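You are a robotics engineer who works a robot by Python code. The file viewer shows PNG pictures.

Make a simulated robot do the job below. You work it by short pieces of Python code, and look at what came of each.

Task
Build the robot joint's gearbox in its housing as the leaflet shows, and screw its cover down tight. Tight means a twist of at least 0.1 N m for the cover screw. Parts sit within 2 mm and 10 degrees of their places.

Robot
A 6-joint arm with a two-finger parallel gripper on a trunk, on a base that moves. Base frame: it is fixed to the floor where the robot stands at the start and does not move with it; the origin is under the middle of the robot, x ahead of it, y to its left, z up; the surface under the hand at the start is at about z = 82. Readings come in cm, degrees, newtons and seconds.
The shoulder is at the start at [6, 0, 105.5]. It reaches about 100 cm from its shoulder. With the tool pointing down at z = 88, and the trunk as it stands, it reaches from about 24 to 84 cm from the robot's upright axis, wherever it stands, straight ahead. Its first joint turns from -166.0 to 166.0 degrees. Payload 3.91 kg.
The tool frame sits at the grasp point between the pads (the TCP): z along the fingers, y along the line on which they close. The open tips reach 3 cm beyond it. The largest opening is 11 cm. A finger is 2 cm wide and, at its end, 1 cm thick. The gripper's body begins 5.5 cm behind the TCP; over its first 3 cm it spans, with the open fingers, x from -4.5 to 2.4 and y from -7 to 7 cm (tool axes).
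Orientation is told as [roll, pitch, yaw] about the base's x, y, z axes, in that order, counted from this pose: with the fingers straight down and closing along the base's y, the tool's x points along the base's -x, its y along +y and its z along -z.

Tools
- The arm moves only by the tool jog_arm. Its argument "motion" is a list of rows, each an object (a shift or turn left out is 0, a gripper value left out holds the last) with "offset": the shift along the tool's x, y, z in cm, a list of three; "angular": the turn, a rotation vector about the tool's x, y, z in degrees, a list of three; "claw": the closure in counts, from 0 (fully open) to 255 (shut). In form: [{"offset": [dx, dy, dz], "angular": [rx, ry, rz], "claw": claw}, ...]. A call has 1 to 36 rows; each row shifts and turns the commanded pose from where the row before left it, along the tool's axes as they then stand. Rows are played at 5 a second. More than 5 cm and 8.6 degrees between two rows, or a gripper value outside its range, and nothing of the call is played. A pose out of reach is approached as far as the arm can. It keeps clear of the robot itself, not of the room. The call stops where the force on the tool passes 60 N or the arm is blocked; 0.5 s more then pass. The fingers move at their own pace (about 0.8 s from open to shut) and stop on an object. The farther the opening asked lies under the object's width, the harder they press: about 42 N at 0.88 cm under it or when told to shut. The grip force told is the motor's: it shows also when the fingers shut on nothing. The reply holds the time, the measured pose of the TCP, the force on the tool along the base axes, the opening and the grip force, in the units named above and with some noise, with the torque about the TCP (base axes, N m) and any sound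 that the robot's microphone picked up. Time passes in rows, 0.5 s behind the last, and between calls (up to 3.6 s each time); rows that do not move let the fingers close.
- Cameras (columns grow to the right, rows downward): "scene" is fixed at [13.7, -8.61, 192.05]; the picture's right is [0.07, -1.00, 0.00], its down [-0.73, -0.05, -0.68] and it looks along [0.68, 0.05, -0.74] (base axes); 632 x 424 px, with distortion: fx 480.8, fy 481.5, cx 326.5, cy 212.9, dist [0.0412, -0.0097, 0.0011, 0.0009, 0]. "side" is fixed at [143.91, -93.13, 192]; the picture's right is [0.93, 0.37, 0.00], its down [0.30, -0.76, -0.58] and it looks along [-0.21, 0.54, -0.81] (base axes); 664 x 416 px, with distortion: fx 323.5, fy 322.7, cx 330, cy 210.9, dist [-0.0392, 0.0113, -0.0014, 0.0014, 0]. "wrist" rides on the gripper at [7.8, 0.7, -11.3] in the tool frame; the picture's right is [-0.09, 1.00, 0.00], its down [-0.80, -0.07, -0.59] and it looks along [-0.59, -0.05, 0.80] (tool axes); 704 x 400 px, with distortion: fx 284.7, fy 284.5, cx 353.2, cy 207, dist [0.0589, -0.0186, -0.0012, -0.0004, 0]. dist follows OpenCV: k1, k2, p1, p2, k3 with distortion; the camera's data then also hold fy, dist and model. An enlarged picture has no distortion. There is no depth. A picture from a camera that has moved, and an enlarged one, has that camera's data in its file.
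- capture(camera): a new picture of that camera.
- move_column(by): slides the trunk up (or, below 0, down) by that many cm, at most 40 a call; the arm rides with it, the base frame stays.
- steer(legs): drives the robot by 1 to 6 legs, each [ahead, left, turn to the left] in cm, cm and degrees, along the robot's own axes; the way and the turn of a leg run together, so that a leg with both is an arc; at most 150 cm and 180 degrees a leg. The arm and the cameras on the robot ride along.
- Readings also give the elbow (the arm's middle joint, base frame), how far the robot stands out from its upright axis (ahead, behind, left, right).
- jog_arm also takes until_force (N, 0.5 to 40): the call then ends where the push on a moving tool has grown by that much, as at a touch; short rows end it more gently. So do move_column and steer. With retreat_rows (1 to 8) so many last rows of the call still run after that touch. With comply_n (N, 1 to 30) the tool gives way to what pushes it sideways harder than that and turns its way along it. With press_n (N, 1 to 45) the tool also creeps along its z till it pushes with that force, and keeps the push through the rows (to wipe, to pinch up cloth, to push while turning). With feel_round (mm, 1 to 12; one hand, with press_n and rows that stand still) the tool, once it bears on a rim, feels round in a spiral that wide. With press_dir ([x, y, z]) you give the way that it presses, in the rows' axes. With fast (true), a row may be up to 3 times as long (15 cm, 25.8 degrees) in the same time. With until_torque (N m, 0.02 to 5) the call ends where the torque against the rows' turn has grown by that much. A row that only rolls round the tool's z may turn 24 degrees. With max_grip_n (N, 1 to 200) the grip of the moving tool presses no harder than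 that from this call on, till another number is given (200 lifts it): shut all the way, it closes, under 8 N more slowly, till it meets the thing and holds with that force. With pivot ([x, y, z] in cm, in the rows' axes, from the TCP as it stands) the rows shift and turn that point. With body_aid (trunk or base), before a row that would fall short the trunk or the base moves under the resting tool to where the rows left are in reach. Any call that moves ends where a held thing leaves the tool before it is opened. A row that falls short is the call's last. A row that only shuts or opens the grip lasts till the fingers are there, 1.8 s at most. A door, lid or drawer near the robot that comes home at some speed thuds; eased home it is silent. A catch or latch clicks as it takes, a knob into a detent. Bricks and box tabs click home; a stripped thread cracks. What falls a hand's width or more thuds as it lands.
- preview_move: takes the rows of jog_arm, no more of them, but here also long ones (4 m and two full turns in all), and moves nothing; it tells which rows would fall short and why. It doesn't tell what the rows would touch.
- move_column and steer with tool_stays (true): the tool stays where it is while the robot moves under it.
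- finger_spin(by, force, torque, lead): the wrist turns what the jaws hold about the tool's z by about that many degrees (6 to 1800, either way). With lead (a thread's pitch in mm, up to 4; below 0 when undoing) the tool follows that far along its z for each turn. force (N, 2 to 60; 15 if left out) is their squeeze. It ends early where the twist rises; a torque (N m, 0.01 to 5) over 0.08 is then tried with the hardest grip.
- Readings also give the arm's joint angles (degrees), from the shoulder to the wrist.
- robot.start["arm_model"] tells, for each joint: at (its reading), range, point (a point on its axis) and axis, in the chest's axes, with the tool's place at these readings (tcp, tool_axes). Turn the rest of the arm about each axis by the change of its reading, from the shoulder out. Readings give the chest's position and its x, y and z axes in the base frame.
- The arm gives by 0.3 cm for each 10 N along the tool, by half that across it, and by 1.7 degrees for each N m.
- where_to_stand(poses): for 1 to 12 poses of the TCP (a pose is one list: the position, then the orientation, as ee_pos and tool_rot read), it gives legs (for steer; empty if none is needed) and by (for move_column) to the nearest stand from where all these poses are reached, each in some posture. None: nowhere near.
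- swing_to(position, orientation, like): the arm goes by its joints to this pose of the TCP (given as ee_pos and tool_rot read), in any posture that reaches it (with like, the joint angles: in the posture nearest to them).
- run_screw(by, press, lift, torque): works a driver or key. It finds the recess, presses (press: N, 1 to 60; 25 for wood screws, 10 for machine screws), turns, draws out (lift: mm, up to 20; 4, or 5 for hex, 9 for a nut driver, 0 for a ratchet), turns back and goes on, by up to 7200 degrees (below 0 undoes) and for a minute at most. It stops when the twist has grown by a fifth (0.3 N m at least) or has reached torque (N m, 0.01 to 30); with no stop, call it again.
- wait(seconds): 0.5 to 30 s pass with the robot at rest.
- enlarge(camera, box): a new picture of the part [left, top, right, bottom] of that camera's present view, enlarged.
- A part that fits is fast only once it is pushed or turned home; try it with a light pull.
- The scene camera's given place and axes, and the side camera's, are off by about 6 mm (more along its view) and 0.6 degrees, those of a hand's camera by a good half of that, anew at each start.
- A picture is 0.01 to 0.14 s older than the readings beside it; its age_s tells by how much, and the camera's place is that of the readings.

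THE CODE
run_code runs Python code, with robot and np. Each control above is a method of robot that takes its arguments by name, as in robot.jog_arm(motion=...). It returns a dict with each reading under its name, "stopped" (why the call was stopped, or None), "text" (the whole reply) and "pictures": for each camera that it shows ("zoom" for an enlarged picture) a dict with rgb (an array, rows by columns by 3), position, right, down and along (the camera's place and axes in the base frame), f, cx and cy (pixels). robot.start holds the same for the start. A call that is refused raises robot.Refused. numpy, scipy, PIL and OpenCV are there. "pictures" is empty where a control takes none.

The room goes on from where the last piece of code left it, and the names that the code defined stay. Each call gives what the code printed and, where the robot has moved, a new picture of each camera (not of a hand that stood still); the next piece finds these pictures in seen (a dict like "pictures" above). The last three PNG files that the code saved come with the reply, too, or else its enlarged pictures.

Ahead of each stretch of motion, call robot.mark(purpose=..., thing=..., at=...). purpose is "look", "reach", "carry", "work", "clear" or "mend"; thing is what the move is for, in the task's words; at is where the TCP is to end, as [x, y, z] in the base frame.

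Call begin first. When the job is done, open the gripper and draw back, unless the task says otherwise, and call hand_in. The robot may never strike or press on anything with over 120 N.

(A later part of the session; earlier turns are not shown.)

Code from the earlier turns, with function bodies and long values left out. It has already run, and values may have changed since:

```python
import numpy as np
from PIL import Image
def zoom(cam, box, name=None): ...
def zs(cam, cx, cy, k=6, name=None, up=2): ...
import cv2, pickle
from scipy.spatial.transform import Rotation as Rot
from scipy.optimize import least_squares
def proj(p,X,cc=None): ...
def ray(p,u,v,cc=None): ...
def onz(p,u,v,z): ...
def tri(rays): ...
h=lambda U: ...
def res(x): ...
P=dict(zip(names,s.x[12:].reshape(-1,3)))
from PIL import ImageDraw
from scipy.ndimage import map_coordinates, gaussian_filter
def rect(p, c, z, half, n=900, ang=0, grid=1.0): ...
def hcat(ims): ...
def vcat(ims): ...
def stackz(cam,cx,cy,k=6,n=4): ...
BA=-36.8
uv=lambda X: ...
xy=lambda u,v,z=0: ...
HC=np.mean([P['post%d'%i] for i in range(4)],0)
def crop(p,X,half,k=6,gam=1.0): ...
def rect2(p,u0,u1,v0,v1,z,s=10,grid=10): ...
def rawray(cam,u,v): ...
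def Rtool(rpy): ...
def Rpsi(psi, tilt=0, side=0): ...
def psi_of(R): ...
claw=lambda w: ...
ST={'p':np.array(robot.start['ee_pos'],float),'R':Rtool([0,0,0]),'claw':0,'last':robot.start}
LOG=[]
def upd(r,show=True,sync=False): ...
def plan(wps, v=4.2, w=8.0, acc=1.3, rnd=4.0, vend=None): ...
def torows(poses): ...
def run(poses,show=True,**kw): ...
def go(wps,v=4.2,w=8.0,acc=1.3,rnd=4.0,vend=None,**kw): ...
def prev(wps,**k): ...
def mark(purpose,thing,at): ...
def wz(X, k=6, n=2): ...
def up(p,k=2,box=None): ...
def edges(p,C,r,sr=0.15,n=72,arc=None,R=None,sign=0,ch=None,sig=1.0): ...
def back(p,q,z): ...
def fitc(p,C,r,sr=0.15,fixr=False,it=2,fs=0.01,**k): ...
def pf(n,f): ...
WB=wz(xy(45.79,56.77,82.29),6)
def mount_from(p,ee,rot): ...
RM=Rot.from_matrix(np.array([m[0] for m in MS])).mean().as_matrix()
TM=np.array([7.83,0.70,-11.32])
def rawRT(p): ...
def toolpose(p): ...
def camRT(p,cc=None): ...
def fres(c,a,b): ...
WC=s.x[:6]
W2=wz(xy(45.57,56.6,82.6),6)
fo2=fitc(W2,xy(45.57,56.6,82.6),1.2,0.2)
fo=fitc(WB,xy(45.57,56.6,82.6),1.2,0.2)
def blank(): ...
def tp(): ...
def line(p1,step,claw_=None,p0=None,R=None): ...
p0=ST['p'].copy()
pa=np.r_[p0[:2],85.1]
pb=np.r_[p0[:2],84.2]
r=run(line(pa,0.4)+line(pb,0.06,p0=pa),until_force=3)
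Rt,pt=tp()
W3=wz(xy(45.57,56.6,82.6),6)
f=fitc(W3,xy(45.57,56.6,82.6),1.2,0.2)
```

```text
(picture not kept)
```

```python
ST['p']=np.r_[p0[:2],84.85];ST['R']=Rpsi(90)
def upd(r,show=True,sync=False):
    ST['last']=r; LOG.append({k:v for k,v in r.items() if k!='pictures'})
    pm=np.array(r['ee_pos']);Rm=Rtool(r['tool_rot'])
    if sync: ST['p']=pm.copy();ST['R']=Rm
    if show:
        print('t',r['time_s'],'uvz',uv(pm),'psi %.1f'%psi_of(Rm),'cmd-meas',uv(ST['p']-pm).round(2),np.degrees(Rot.from_matrix(ST['R']@Rm.T).as_rotvec()).round(2),'F',r['ft_force'],'T',r['torque'],'w',r['width'],'gf',r['gripper_force'],'J',r['joint angles'])
        ex=[l for l in r['text'].split('\n') if l.split(':')[0] not in ('time_s','ee_pos','tool_rot','ft_force','torque','width','gripper_force','joint angles','elbow','trunk travel left (down, up)','robot x, y, heading','stands out','chest position','chest axes') and not l.startswith('joints allow')]
        if ex: print(ex)
    return r
def run(poses,show=True,**kw):
    for i in range(0,len(poses),36):
        ch=poses[i:i+36]; pprev=ST['p'].copy(); Rprev=ST['R'].copy()
        r=robot.jog_arm(motion=torows(ch),**kw)
        if r.get('stopped'):
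            pm=np.array(r['ee_pos']); pts=[pprev]+[c[0] for c in ch]; best=None
            for j,(a,b) in enumerate(zip(pts[:-1],pts[1:])):
                d=b-a;t=np.clip((pm-a)@d/max(d@d,1e-9),0,1);q=a+t*d;e=np.linalg.norm(q-pm)
                if best is None or e<best[0]:best=(e,q,j)
            ST['p']=best[1];ST['R']=ch[best[2]][1].copy();ST['claw']=ch[best[2]][2]
            upd(r,show);break
        ST['p'],ST['R'],ST['claw']=ch[-1][0].copy(),ch[-1][1].copy(),ch[-1][2]
        upd(r,show)
    return r
def still(n=1,c=None): return [(ST['p'].copy(),ST['R'].copy(),ST['claw'] if c is None else c)]*n
def tcam():
    # wrist camera in the tool frame
    return Rot.from_rotvec(np.radians(WC[3:])).as_matrix()@RM,TM+WC[:3]
def atpose(p,Rt,pt):
    # the same picture, with its camera placed by the given tool pose
    q=dict(p);R=Rt@RM;q['right'],q['down'],q['along']=R.T;q['position']=pt+Rt@TM;return q
def wt(X,k=6,n=2):
    # enlarged wrist picture centred on X, posed by the commanded tool pose
    p=atpose(robot.start['pictures']['wrist'],ST['R'],ST['p']);u,v=proj(p,X)[0]
    ps=[zs('wrist',u,v,k) for i in range(n)]
    q=dict(ps[0]); q['rgb']=np.mean([a['rgb'] for a in ps],0).round().astype(np.uint8)
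    q['given']=toolpose(q);q['cp']=ST['p'].copy();q['cR']=ST['R'].copy()
    return atpose(q,ST['R'],ST['p'])
up1=ST['p']+[0,0,0.06]
r=run([(up1,ST['R'],ST['claw']),(up1,ST['R'],255),(up1,ST['R'],255)],max_grip_n=25)
G1=wt(ST['p']-[0,0,2.3]);f=fitc(G1,ST['p']-[0,0,2.33],1.2,0.25);pf('in hand',f);print(uv(f['C']-ST['p']))
Image.fromarray(G1['rgb']).save('a.png')
```

```text
t 10.1 uvz [45.677 56.55  85.24 ] psi 90.0 cmd-meas [-0.11  0.05 -0.33] [0. 0. 0.] F [0.7, 0.4, 2.9] T [0.04, 0.02, 0.01] w 2.29 gf 24.1 J [-21.2, 66.0, 0.0, 52.8, -0.1, 61.1, -31.9]
['mean force: [0.01, 0.36, 1.47]']
in hand [45.59  56.558 82.58 ] r 1.195 n 60 rms 0.0053
[ 0.02  -0.042 -2.33 ]
at 10 s; pictures: scene, wrist, side, a.png
```

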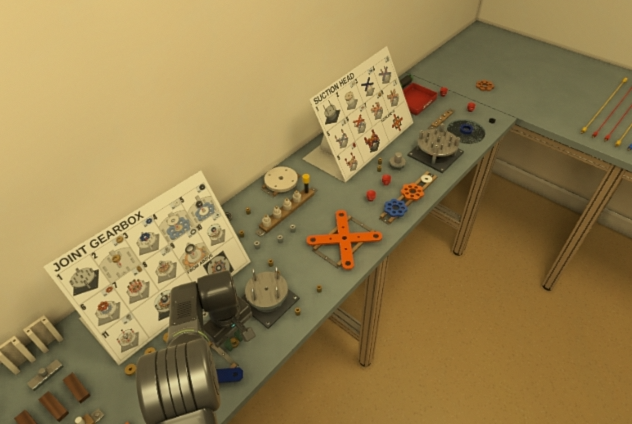

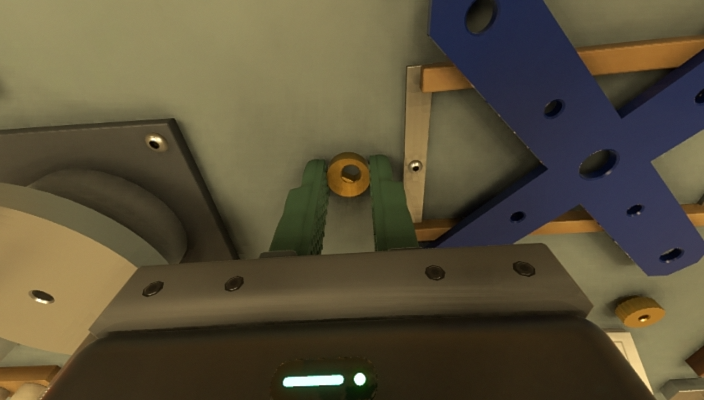

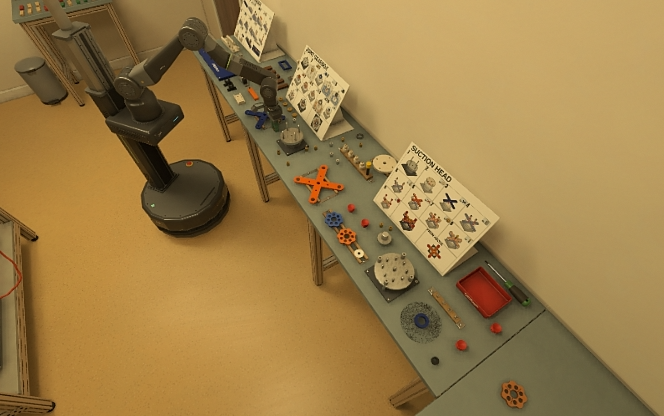

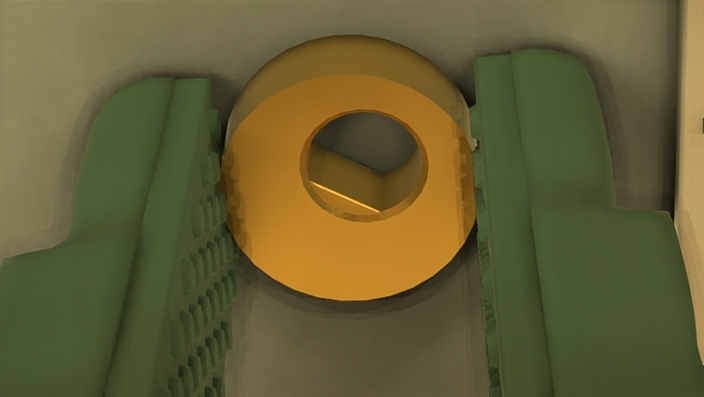

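```python
sh=np.array([6,0,0.])
for z in (85,92,100):
  for D in (75,77,78,79,80):
    q=sh+D*np.array([np.cos(0.3),np.sin(0.3),0])+[0,0,z]
    t=robot.preview_move(motion=torows([(q,ST['R'],255)]))['text']; print(z,D,t[:110].replace('\n',' | '))
blank()
```

```text
85 75 every row is in reach
85 77 every row is in reach
85 78 every row is in reach
85 79 every row is in reach
85 80 would fall short: row 1 (row 1: joint 3 at its end (1 is at the shoulder); short by 0.7 cm and 0.0 degrees; no
92 75 every row is in reach
92 77 every row is in reach
92 78 every row is in reach
92 79 every row is in reach
92 80 would fall short: row 1 (row 1: joint 3 at its end (1 is at the shoulder); short by 1.2 cm and 0.0 degrees; no
100 75 every row is in reach
100 77 every row is in reach
100 78 every row is in reach
100 79 would fall short: row 1 (row 1: joint 3 at its end (1 is at the shoulder); short by 1.6 cm and 0.0 degrees; no
100 80 would fall short: row 1 (row 1: joint 3 at its end (1 is at the shoulder); short by 2.9 cm and 0.0 degrees; no
at 10 s; pictures: scene, wrist, side, z.png
```

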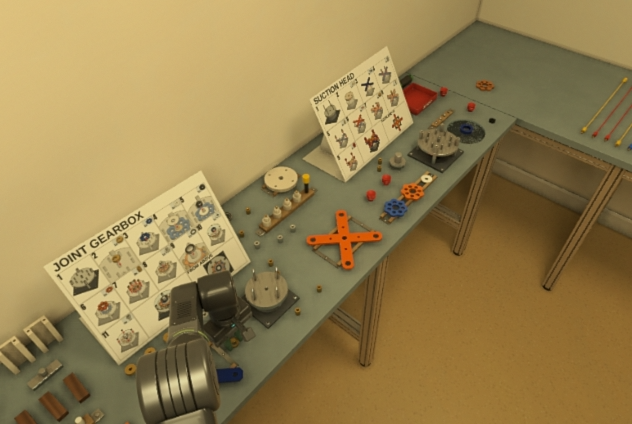

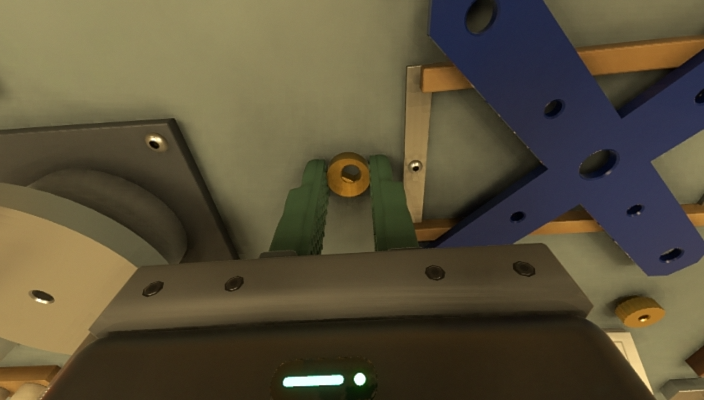

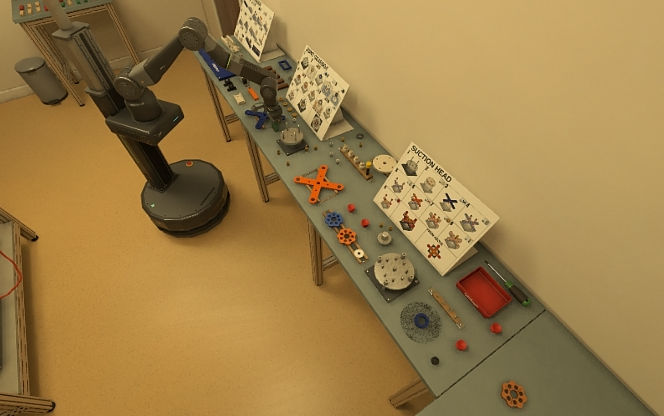

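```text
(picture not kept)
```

```python
mark('carry','brass cam',xy(141.15,56.7,91))
D=xy(98,14.5)
go([(ST['p']+[0,0,5],None,None),(xy(141.15,56.7,98)-D,Rpsi(32),None)])
before=np.array(ST['last']['robot x, y, heading'])
r=robot.steer(legs=[[float(D[0]),float(D[1]),0]]); upd(r)
print(r['text'])
blank()
```

```text
t 13.0 uvz [43.083 42.121 98.11 ] psi 32.0 cmd-meas [ 0.07  0.08 -0.11] [ 0.1  -0.01  0.  ] F [0.3, 0.0, 0.2] T [0.0, -0.01, -0.04] w 2.29 gf 23.3 J [-15.2, 41.9, 0.0, 77.6, -0.1, 60.5, 20.1]
t 18.1 uvz [141.009  55.122  98.2  ] psi 31.3 cmd-meas [-97.86 -12.92  -0.2 ] [-0.01 -0.1   0.7 ] F [-0.7, -0.4, -0.9] T [-0.01, 0.01, -0.02] w 2.29 gf 23.8 J [-15.3, 41.8, 0.0, 77.7, -0.1, 60.5, 20.0]
time_s: 18.1
ee_pos: [145.93, -40.33, 98.2]
tool_rot: [0.0, 0.1, -5.5]
ft_force: [-0.7, -0.4, -0.9]
torque: [-0.01, 0.01, -0.02]
width: 2.29
gripper_force: 23.8
joint angles: [-15.3, 41.8, 0.0, 77.7, -0.1, 60.5, 20.0]
elbow: [116.18, -41.39, 141.08]
trunk travel left (down, up): [-47.0, 7.0]
robot x, y, heading: [86.05, -47.79, -0.8]
stands out: [64.3, 28.0, 28.0, 28.0]
chest position: [86.23, -47.45, 105.47]
chest axes: [[0.9999, -0.0136, -0.0011], [0.0136, 0.9999, -0.0006], [0.0011, 0.0006, 1.0]]
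at 18 s; pictures: scene, wrist, side, z.png
```

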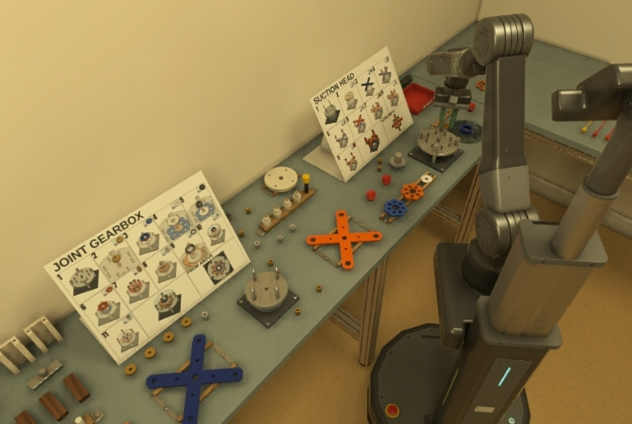

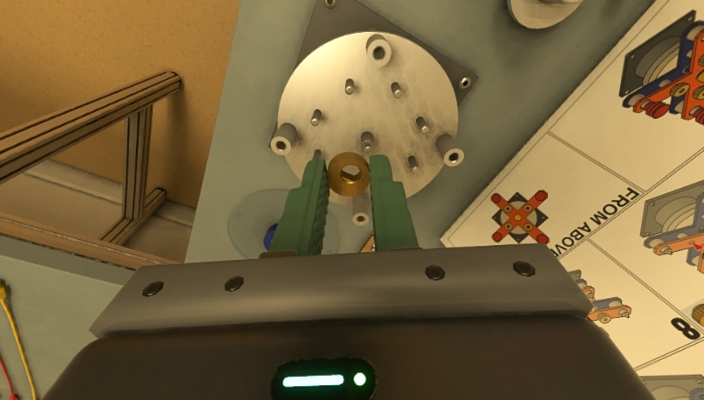

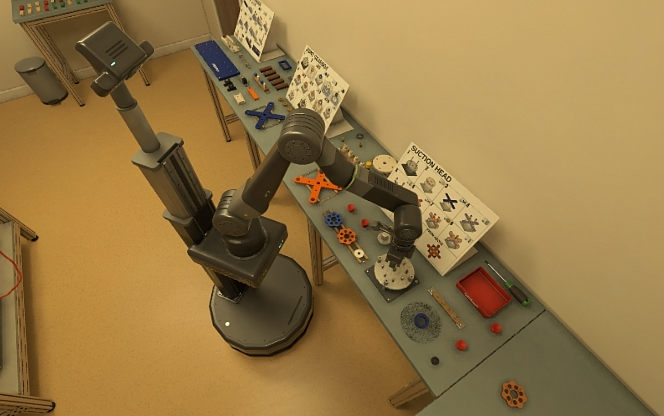

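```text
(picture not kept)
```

```python
Rg,pg=tp(); print(uv(pg),psi_of(Rg))
ST['p']=(pg+np.array(ST['last']['ee_pos']))/2-[0,0,0.1];ST['R']=Rpsi(31.25)
H0=xy(141.15,56.7,87.7)
def hp(r,a,z=0,H=None,A=0):
    a=np.radians(a+BA+A); return (H0 if H is None else H)+np.array([r*np.cos(a),r*np.sin(a),z])
V1=dict(all=wt(H0+[0,0,1],2.2),posts=[wt(hp(6.2,22.5+90*i,2.6)) for i in range(4)],shaft=wt(H0+[0,0,1.6]))
up(V1['all']).save('a.png');up(V1['shaft']).save('b.png')
hcat([rect(V1['posts'][i],hp(6.2,22.5+90*i),90.3,1.5,400,BA,0.5) for i in range(4)]).save('c.png')
```

```text
[140.894  55.02   98.287] 31.321218357084604
at 18 s; pictures: a.png, b.png, c.png
```

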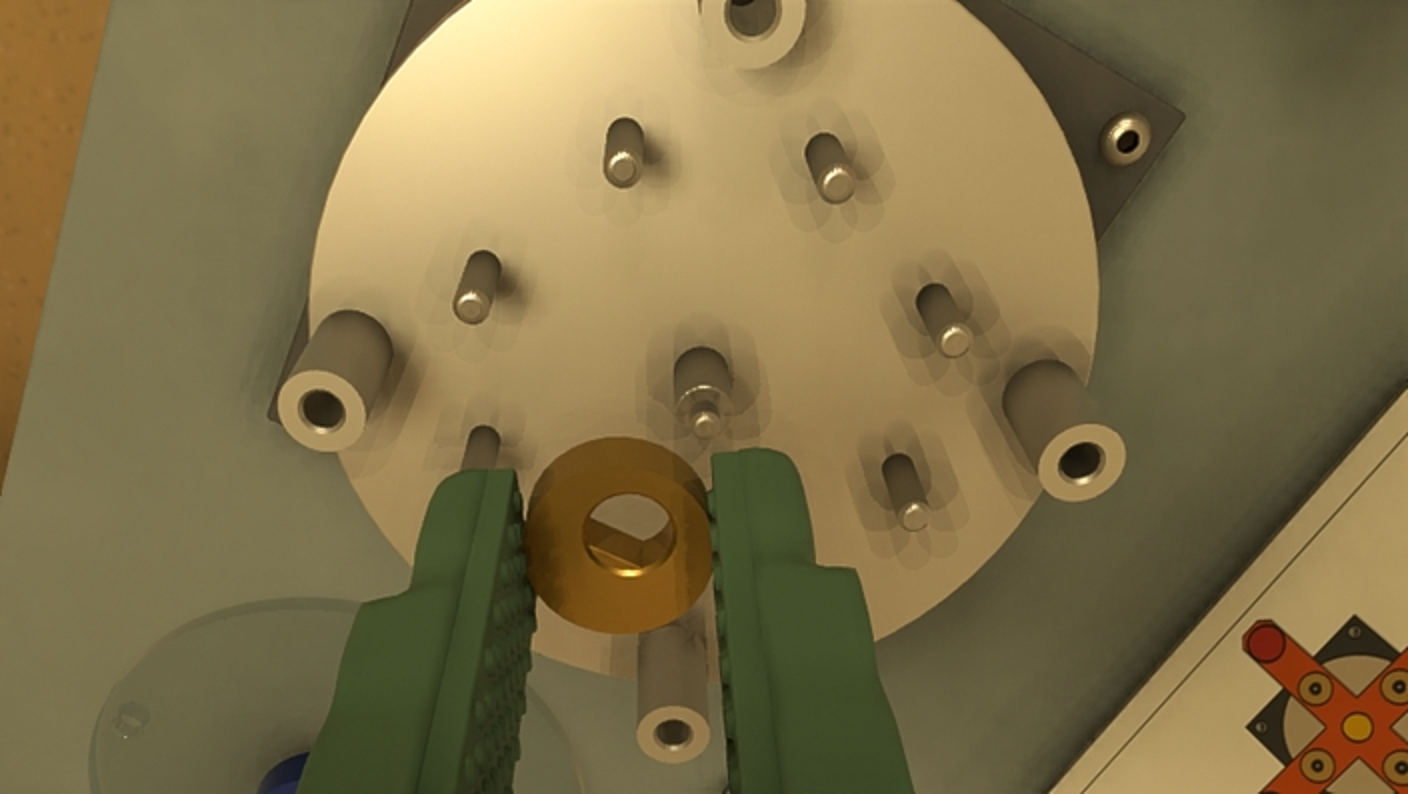

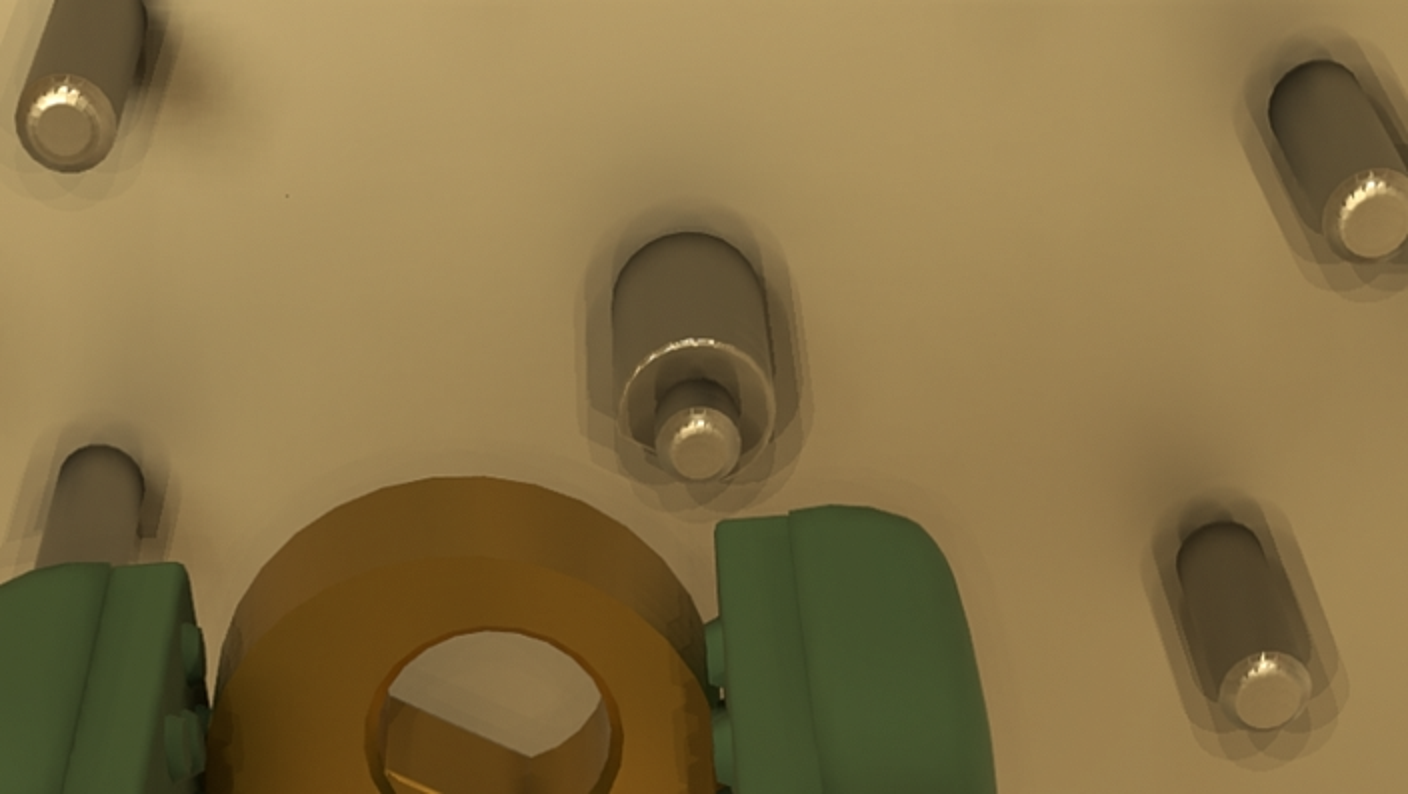

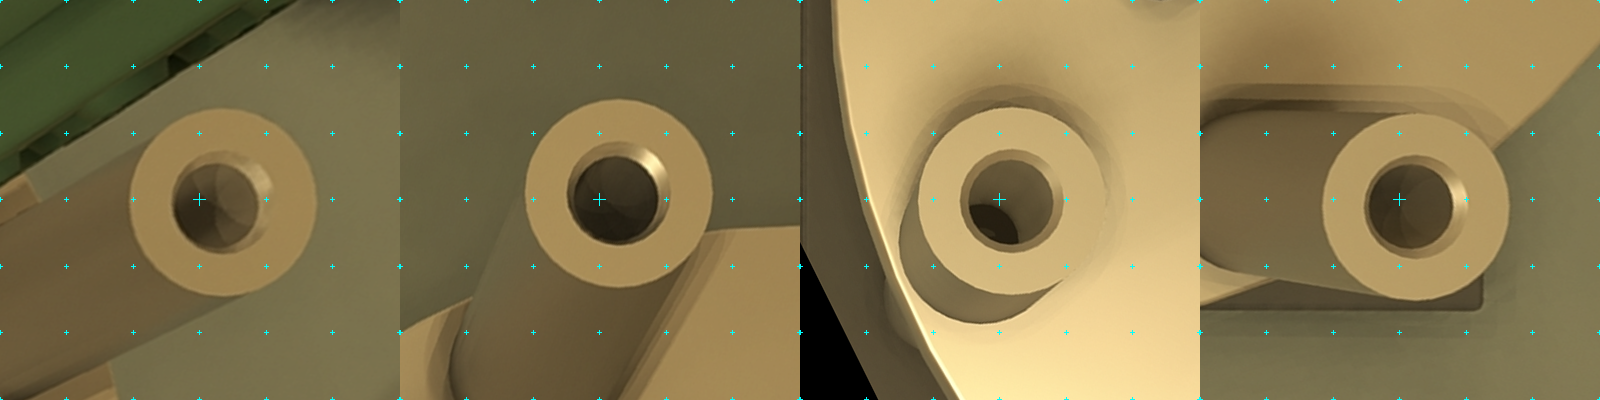

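```python
HH=2.6
def Rz(a): return Rot.from_euler('z',a,degrees=True).as_matrix()
def backplane(p,q,O,Rp):
    R,t=camRT(p);d=np.c_[(q[:,0]-p['cx'])/p['f'],(q[:,1]-p['cy'])/p['f'],np.ones(len(q))]@R.T
    n=Rp[:,2];s=((O-t)@n)/(d@n);return (t+d*s[:,None]-O)@Rp
def fit_posts(pics,Htop,sr=0.3,tilt=True,r0=0.7,verbose=True):
    # pics: {post index: picture}; returns the centre of the post-top plane and the housing's axes (x along pin 0)
    E={}
    for i,p in pics.items():
        c=Htop+Rz(BA+22.5+90*i)@[6.2,0,0]
        best=None
        for dx,dy in [(0,0)]+[(0.15*np.cos(a),0.15*np.sin(a)) for a in np.arange(6)*1.047]:
            try: f=fitc(p,c+[dx,dy,0],r0,0.14,fixr=True,it=3)
            except Exception: continue
            if best is None or f['n']>best['n']:best=f
            if best['n']>60:break
        f=fitc(p,best['C'],r0,0.05,fs=0.005)
        if verbose: pf('post%d'%i,f)
        if f['n']>=20:E[i]=f['q']
    def rs(x):
        Rh=Rot.from_rotvec(np.radians(np.r_[x[3:5]*(1 if tilt else 0),x[5]])).as_matrix()@Rz(BA);r=[]
        for i,q in E.items():
            Y=backplane(pics[i],q,x[:3],Rh)-Rz(22.5+90*i)@[6.2,0,0]; r+=list(np.hypot(Y[:,0],Y[:,1])-x[6])
        return np.r_[r,x[3:5]*1e-3]
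    s=least_squares(rs,np.r_[Htop,0,0,0,r0],loss='soft_l1',f_scale=0.005);x=s.x
    Rh=Rot.from_rotvec(np.radians(np.r_[x[3:5]*(1 if tilt else 0),x[5]])).as_matrix()@Rz(BA)
    if verbose: print('housing top',uv(x[:3]),'tilt/yaw',x[3:6],'r %.3f rms %.4f'%(x[6],np.sqrt(np.mean(s.fun**2))))
    return x[:3],Rh
HT,RH=fit_posts(dict(enumerate(V1['posts'])),xy(141.28,56.7,90.3))
def rectp(p,O,Rp,half,n=600,grid=0.5,circ=()):
    s=np.linspace(-half,half,n);a,b=np.meshgrid(s,-s)
    X=O+np.c_[a.ravel(),b.ravel(),0*a.ravel()]@Rp.T;q=proj(p,X).astype(np.float32)
    im=Image.fromarray(cv2.remap(p['rgb'],q[:,0].reshape(n,n),q[:,1].reshape(n,n),cv2.INTER_CUBIC));d=ImageDraw.Draw(im);k=(n-1)/(2*half)
    if grid:
        g=np.arange(-int(half/grid),int(half/grid)+1)*grid
        for x in g:
            for y in g:
                px,py=(x+half)*k,(half-y)*k;m=5 if x==0 and y==0 else 2
                d.line([px-m,py,px+m,py],fill=(0,255,255));d.line([px,py-m,px,py+m],fill=(0,255,255))
    for x,y,r in circ:
        for t in np.arange(0,6.283,0.13): d.point([(x+r*np.cos(t)+half)*k,(half-y-r*np.sin(t))*k],fill=(255,0,255))
    return im
def overlay(p,circs,k=2,col=(0,255,255)):
    im=up(p,k);d=ImageDraw.Draw(im)
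    for C,r,Rp in circs:
        t=np.linspace(0,2*np.pi,int(30+40*r),endpoint=False);q=(proj(p,C+r*np.c_[np.cos(t),np.sin(t),0*t]@Rp.T)+0.5)*k-0.5
        for x,y in q:d.ellipse([x-0.8,y-0.8,x+0.8,y+0.8],fill=col)
    return im
# heights of points on known axes
def height_on_axis(p,u,v,base):
    t,d=ray(p,u,v);n=RH[:,2];A=np.c_[d,-n];s=np.linalg.lstsq(A,base-t,rcond=None)[0];return s[1],np.linalg.norm(A@s-(base-t))
sp=V1['shaft']
print('shaft tip',height_on_axis(sp,h(698),h(451),HT))
for (U,V_),a in [((63,127),270),((1375,221),135),((1265,698),90)]:
    print('pin top',a,height_on_axis(sp,h(U),h(V_),HT+RH@Rz(a)@[4.2,0,0]))
for z in (-2.5,-2.6,-2.7):
    pf('rim %g'%z,fitc(V1['all'],HT+[0,0,z],7.0,0.2,n=180))
for z in (-2.5,-2.6,-2.7):
    pf('shaft foot %g'%z,fitc(sp,HT+[0,0,z],0.5,0.1,arc=(120,290)))
for z in (-0.9,-1.0,-1.1):
    pf('shaft top %g'%z,fitc(sp,HT+[0,0,z],0.48,0.08,arc=(70,290)))
rectp(sp,HT+[0,0,-1.0],RH,1,700,0.25).save('a.png')
G2=wt(ST['p']-[0,0,2.3]); Image.fromarray(G2['rgb']).save('b.png')
```

```text
post0 [147.052  59.054  90.3  ] r 0.703 n 72 rms 0.0015
post1 [138.919  62.478  90.3  ] r 0.705 n 72 rms 0.0013
post2 [135.511  54.319  90.3  ] r 0.703 n 54 rms 0.0012
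post3 [143.642  50.919  90.3  ] r 0.702 n 72 rms 0.0014
housing top [141.233  56.657  90.427] tilt/yaw [ 0.244  0.03  -0.175] r 0.699 rms 0.0018
shaft tip (np.float64(-0.38850077231067087), np.float64(0.0003148753129561024))
pin top 270 (np.float64(-0.737712306587858), np.float64(0.004601963934153462))
pin top 135 (np.float64(-0.7235382962346092), np.float64(0.004960073935181209))
pin top 90 (np.float64(-0.7239847682902145), np.float64(0.009240739995478319))
rim -2.5 [141.138  56.622  87.927] r 6.905 n 93 rms 0.0049
rim -2.6 [141.173  56.644  87.827] r 6.937 n 93 rms 0.0049
rim -2.7 [141.208  56.667  87.727] r 6.970 n 93 rms 0.0050
shaft foot -2.5 [141.188  56.651  87.927] r 0.517 n 71 rms 0.0078
shaft foot -2.6 [141.224  56.674  87.827] r 0.520 n 71 rms 0.0078
shaft foot -2.7 [141.258  56.695  87.727] r 0.521 n 71 rms 0.0075
shaft top -0.9 [141.19   56.674  89.527] r 0.464 n 62 rms 0.0099
shaft top -1 [141.229  56.699  89.427] r 0.467 n 62 rms 0.0099
shaft top -1.1 [141.241  56.704  89.327] r 0.448 n 59 rms 0.0108
at 18 s; pictures: a.png, b.png
```

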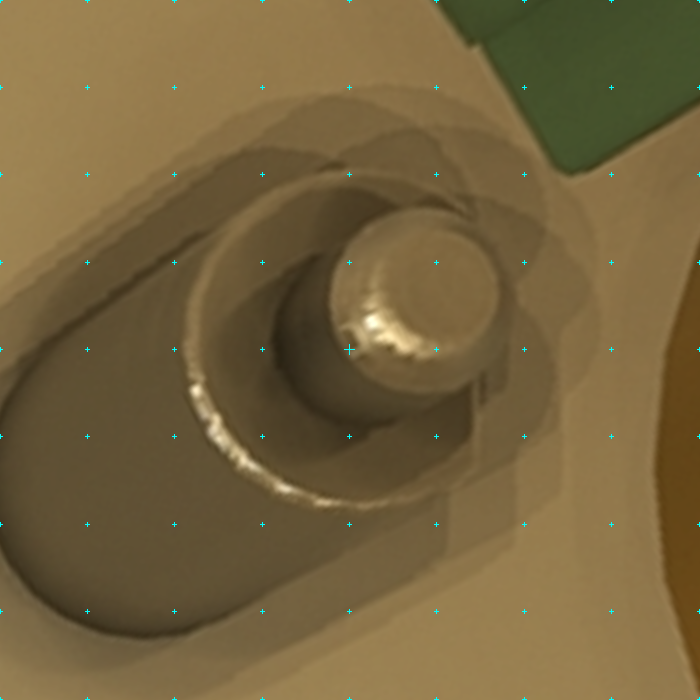

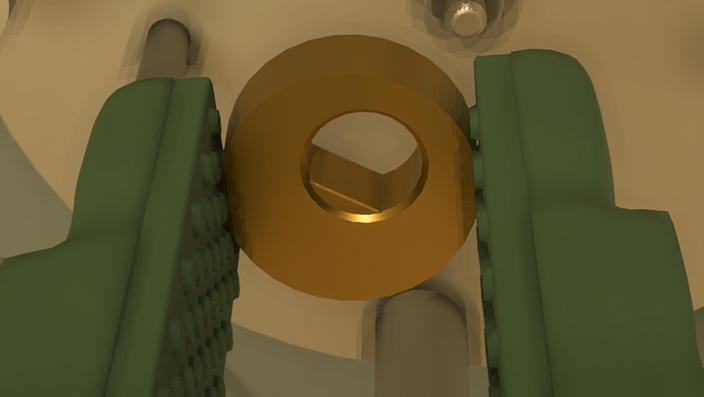

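```python
def intool(X,p): return (X-p['cp'])@p['cR']
def fitline(p,A,B,z,sr=0.05,sig=1.0,ridge=False):
    img=gaussian_filter(p['rgb'].astype(float).sum(2),sig);d=(B-A)/np.linalg.norm(B-A);nn=np.array([-d[1],d[0],0]);s=np.linspace(-sr,sr,41);pts=[]
    for t in np.linspace(0.1,0.9,25):
        X=A+(B-A)*t+s[:,None]*nn;q=proj(p,X);pr=map_coordinates(img,[q[:,1],q[:,0]],order=3)
        g=pr if ridge else np.abs(np.gradient(pr));j=np.argmax(g)
        if 0<j<40:
            a,b,c=g[j-1:j+2];pts.append(X[j]+nn*(s[1]-s[0])*0.5*(a-c)/(a-2*b+c))
    pts=np.array(pts);m=pts.mean(0);_,_,Vt=np.linalg.svd(pts-m);e=Vt[0]*np.sign(Vt[0]@d)
    return m,np.degrees(np.arctan2(e[1],e[0]))-BA,np.std((pts-m)@Vt[1])
zc=ST['p'][2]-2.33
fo=fitc(G2,np.r_[ST['p'][:2],zc],1.2,0.15);pf('outer',fo);print(intool(fo['C'],G2))
fh=fitc(G2,onz(G2,365,166,zc),0.58,0.05);pf('hole',fh);print(intool(fh['C'],G2))
d=uv(fo['C']-fh['C']);print('ecc',np.hypot(*d[:2]),np.degrees(np.arctan2(d[1],d[0])))
for dz in (0.75,0.8,0.85):
    fb=fitc(G2,fo['C']-[0,0,dz],fo['r'],0.06,arc=(150,275),fixr=True);pf('bottom %g'%dz,fb)
m,a,e=fitline(G2,onz(G2,313,145,zc-0.75),onz(G2,382,174,zc-0.75),0);print('flat low',uv(m-fh['C']),a,e)
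m,a,e=fitline(G2,onz(G2,310,181,zc-0.05),onz(G2,380,211,zc-0.05),0,ridge=True);print('flat top',uv(m-fh['C']),a,e)
rectp(G2,fh['C'],Rz(BA),1.6,700,0.25).save('a.png')
```

```text
outer [140.924  55.033  95.814] r 1.193 n 45 rms 0.0072
[ 0.043 -0.018  2.33 ]
hole [140.641  55.042  95.814] r 0.572 n 60 rms 0.0083
[0.28  0.136 2.33 ]
ecc 0.28330981089249835 -1.8798596976890116
bottom 0.75 [140.902  55.026  95.064] r 1.193 n 72 rms 0.0024
bottom 0.8 [140.924  55.035  95.014] r 1.193 n 72 rms 0.0019
bottom 0.85 [140.945  55.044  94.964] r 1.193 n 72 rms 0.0017
flat low [ 0.366  0.004 -0.75 ] 89.49736496304143 0.000761626635443006
flat top [ 0.373 -0.011 -0.05 ] 89.43711816480482 0.00024082715012170534
at 18 s; pictures: a.png
```

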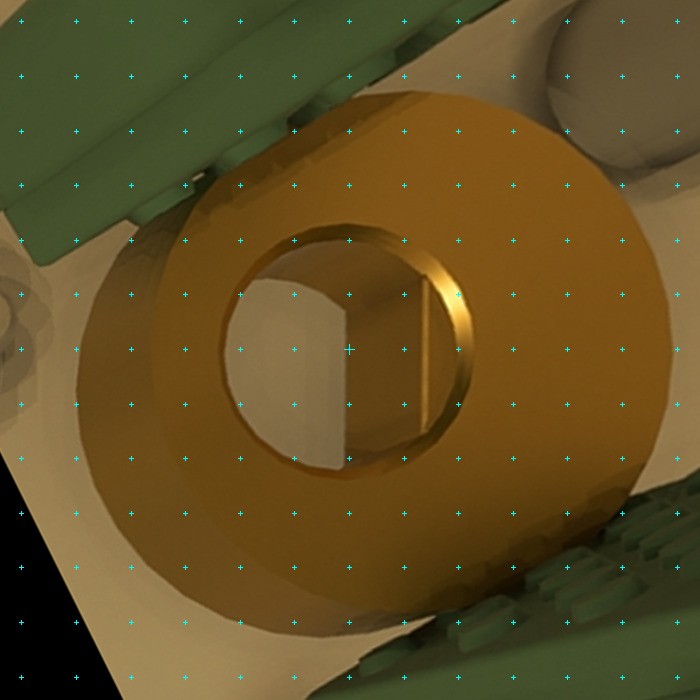

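```python
hole_t=np.array([0.297,0.137,3.13])
Rp=Rpsi(31.6)
tgt=HT+[0,0,-0.39+0.3]-Rp@hole_t
mark('carry','brass cam',tgt-[0,0,2.5])
go([(tgt+[0,0,1.5],Rp,None),(tgt,None,None)],rnd=1.5,vend=0.6)
def look_housing(idx=range(4),verbose=True,tilt=True):
    pics={}
    for i in idx:
        X=HT+RH@Rz(22.5+90*i)@[6.2,0,0]
        pics[i]=wt(X)
    return pics
V2=look_housing()
HT2,RH2=fit_posts(V2,HT)
G3=wt(ST['p']-[0,0,2.8])
hcat([rect(V2[i],HT+RH@Rz(22.5+90*i)@[6.2,0,0],HT[2],1.2,300,BA,0.5) for i in range(4)]).save('a.png')
overlay(G3,[(HT2+[0,0,-0.39],0.17,RH),(HT2+[0,0,-0.92],0.45,RH),(HT2+[0,0,-2.6],0.5,RH)]).save('b.png')
```

```text
t 19.4 uvz [141.661  56.671  93.49 ] psi 32.0 cmd-meas [-0.1   0.02 -0.02] [ 0.29 -0.13 -0.4 ] F [0.7, 0.0, -0.7] T [0.0, 0.0, 0.0] w 2.29 gf 23.4 J [-15.8, 47.4, 0.0, 76.4, -0.1, 56.3, 20.1]
post0 [146.931  59.019  90.427] r 0.694 n 58 rms 0.0020
post1 [138.896  62.396  90.427] r 0.697 n 72 rms 0.0014
post2 [135.528  54.331  90.427] r 0.694 n 57 rms 0.0016
post3 [143.556  50.978  90.427] r 0.692 n 72 rms 0.0016
housing top [141.27   56.694  90.346] tilt/yaw [ 0.267 -0.055 -0.15 ] r 0.698 rms 0.0015
at 19 s; pictures: scene, wrist, side, a.png, b.png
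```

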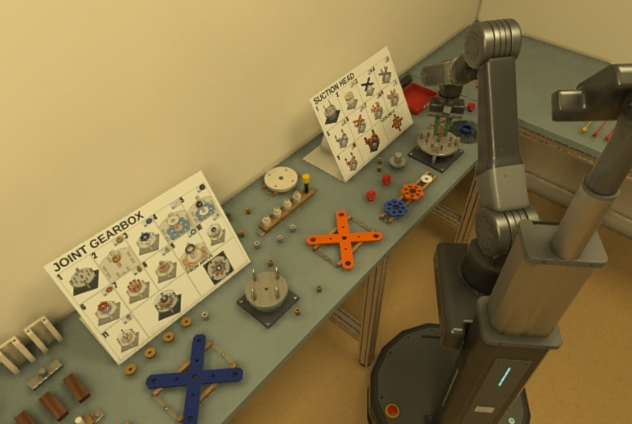

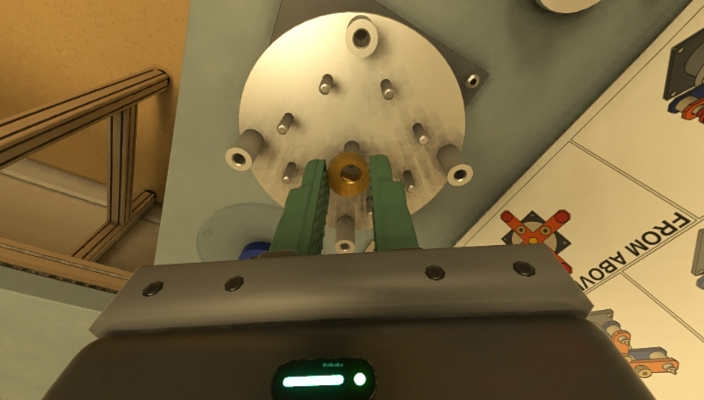

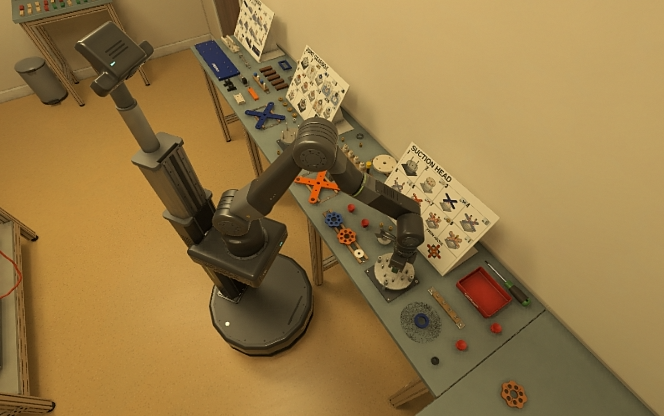

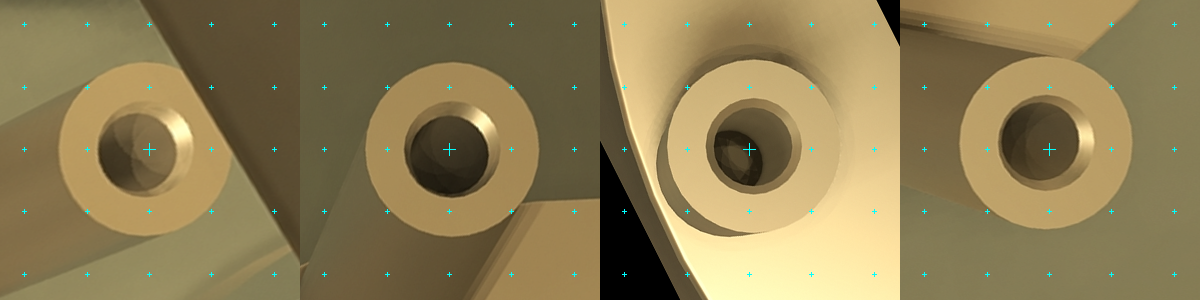

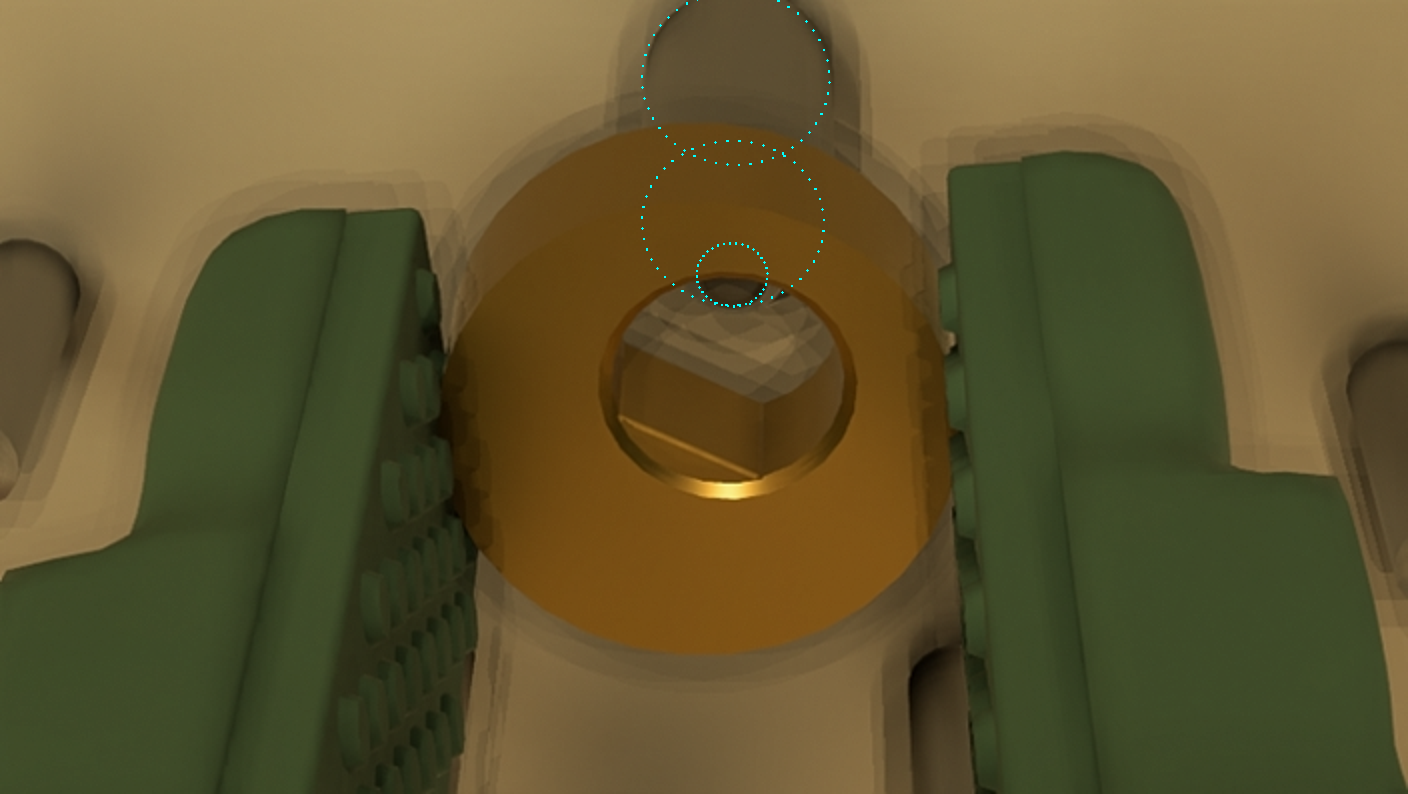

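```python
HT=HT2.copy()
top=HT+[0,0,-0.39]-Rp@hole_t; end=HT+[0,0,-2.6-0.15]-Rp@hole_t
mid=top+[0,0,-0.4]; low=end+[0,0,0.4]
r=run(line(top,0.3)+line(mid,0.2,p0=top)+line(low,0.13,p0=mid)+line(end,0.06,p0=low),until_force=6)
print(uv(ST['p']),uv(end))
V3=look_housing([1,2,3]);HT3,_=fit_posts(V3,HT)
G3=wt(ST['p']-[0,0,2.3]);up(G3).save('a.png')
```

```text
t 24.7 uvz [141.713  56.685  90.91 ] psi 31.9 cmd-meas [-0.12  0.05  0.  ] [ 0.07 -0.31 -0.3 ] F [-2.8, -0.1, 0.5] T [-0.04, 0.04, 0.0] w 2.29 gf 24.0 J [-15.9, 49.9, 0.0, 76.8, -0.1, 53.6, 20.1]
["stopped in row 23: the force on the tool changed by as much as was asked; the commanded pose now lies on the row's line, as far along as the tool got"]
[141.595  56.733  90.91 ] [141.595  56.733  90.726]
post1 [139.     62.489  90.346] r 0.709 n 72 rms 0.0020
post2 [135.546  54.311  90.346] r 0.703 n 60 rms 0.0020
post3 [143.661  50.889  90.346] r 0.701 n 72 rms 0.0018
housing top [141.283  56.643  90.439] tilt/yaw [ 0.291 -0.38  -0.363] r 0.699 rms 0.0014
at 25 s; pictures: scene, wrist, side, a.png
```

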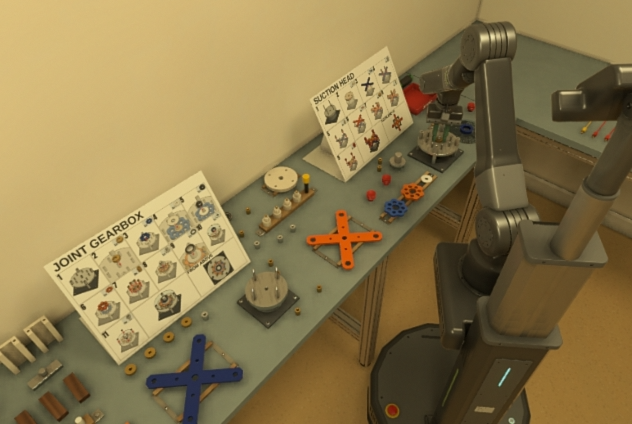

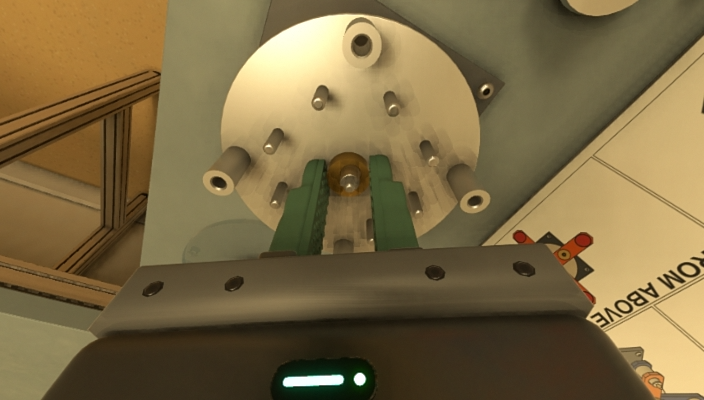

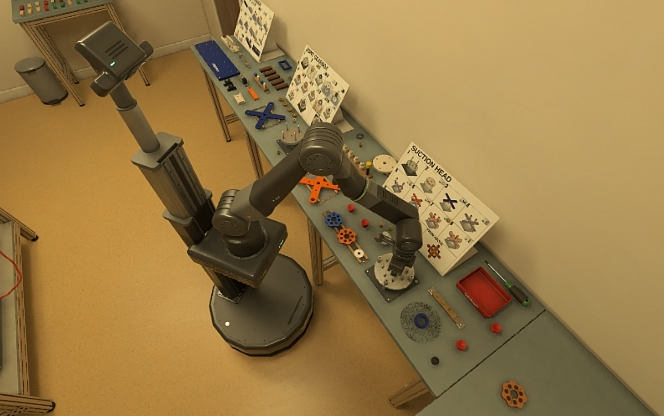

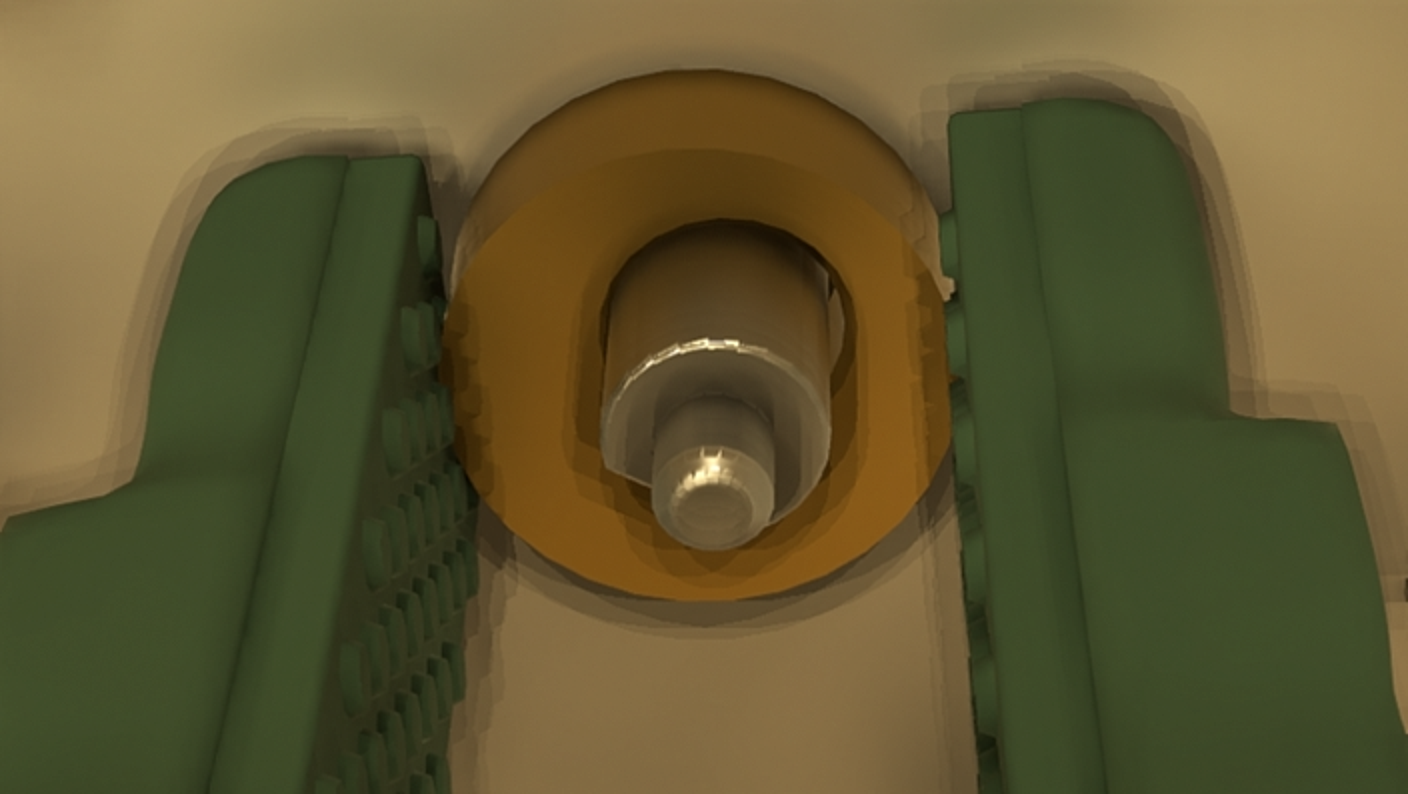

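```python
HT=np.r_[HT[:2],90.38]; ST['p'][2]+=HT[2]-HT3[2]
OFF=HT-HC; print(uv(OFF))
Q={k:v+OFF for k,v in P.items()}
mark('clear','brass cam',ST['p']+[0,0,4])
run(still(1,claw(3.1)))
Rb=Rpsi(-2.6); hb=np.r_[Q['blue'][:2],88.2]+0.277*Rb[:,0]
mark('reach','blue disc',np.r_[hb[:2],86.1])
p0=ST['p'].copy()
go([(p0+[0,0,4.5],None,None),(hb+[0,0,6],Rb,8.5),(hb,None,None)],rnd=2.5,vend=0.9)
B1=wt(Q['blue'],3.5)
up(B1).save('a.png')
Sh=stackz('side',394,272); up(Sh).save('b.png')
```

```text
[ 0.119 -0.033  0.584]
t 25.5 uvz [141.813  56.785  90.76 ] psi 31.7 cmd-meas [-0.22 -0.05  0.09] [ 0.11  0.09 -0.1 ] F [0.0, 0.7, -0.1] T [0.02, -0.01, 0.0] w 3.07 gf 0.0 J [-15.9, 49.8, 0.0, 77.0, -0.2, 53.0, 20.2]
['mean force: [-1.1, -0.24, 0.15]']
t 28.9 uvz [109.099  51.819  88.26 ] psi -2.4 cmd-meas [-0.05 -0.11 -0.06] [ 0.01 -0.14 -0.2 ] F [-0.4, -0.4, 0.5] T [0.0, 0.05, 0.03] w 8.48 gf 0.1 J [-53.4, 37.0, 0.0, 114.4, 0.3, 28.6, 91.6]
at 29 s; pictures: scene, wrist, side, a.png, b.png
```

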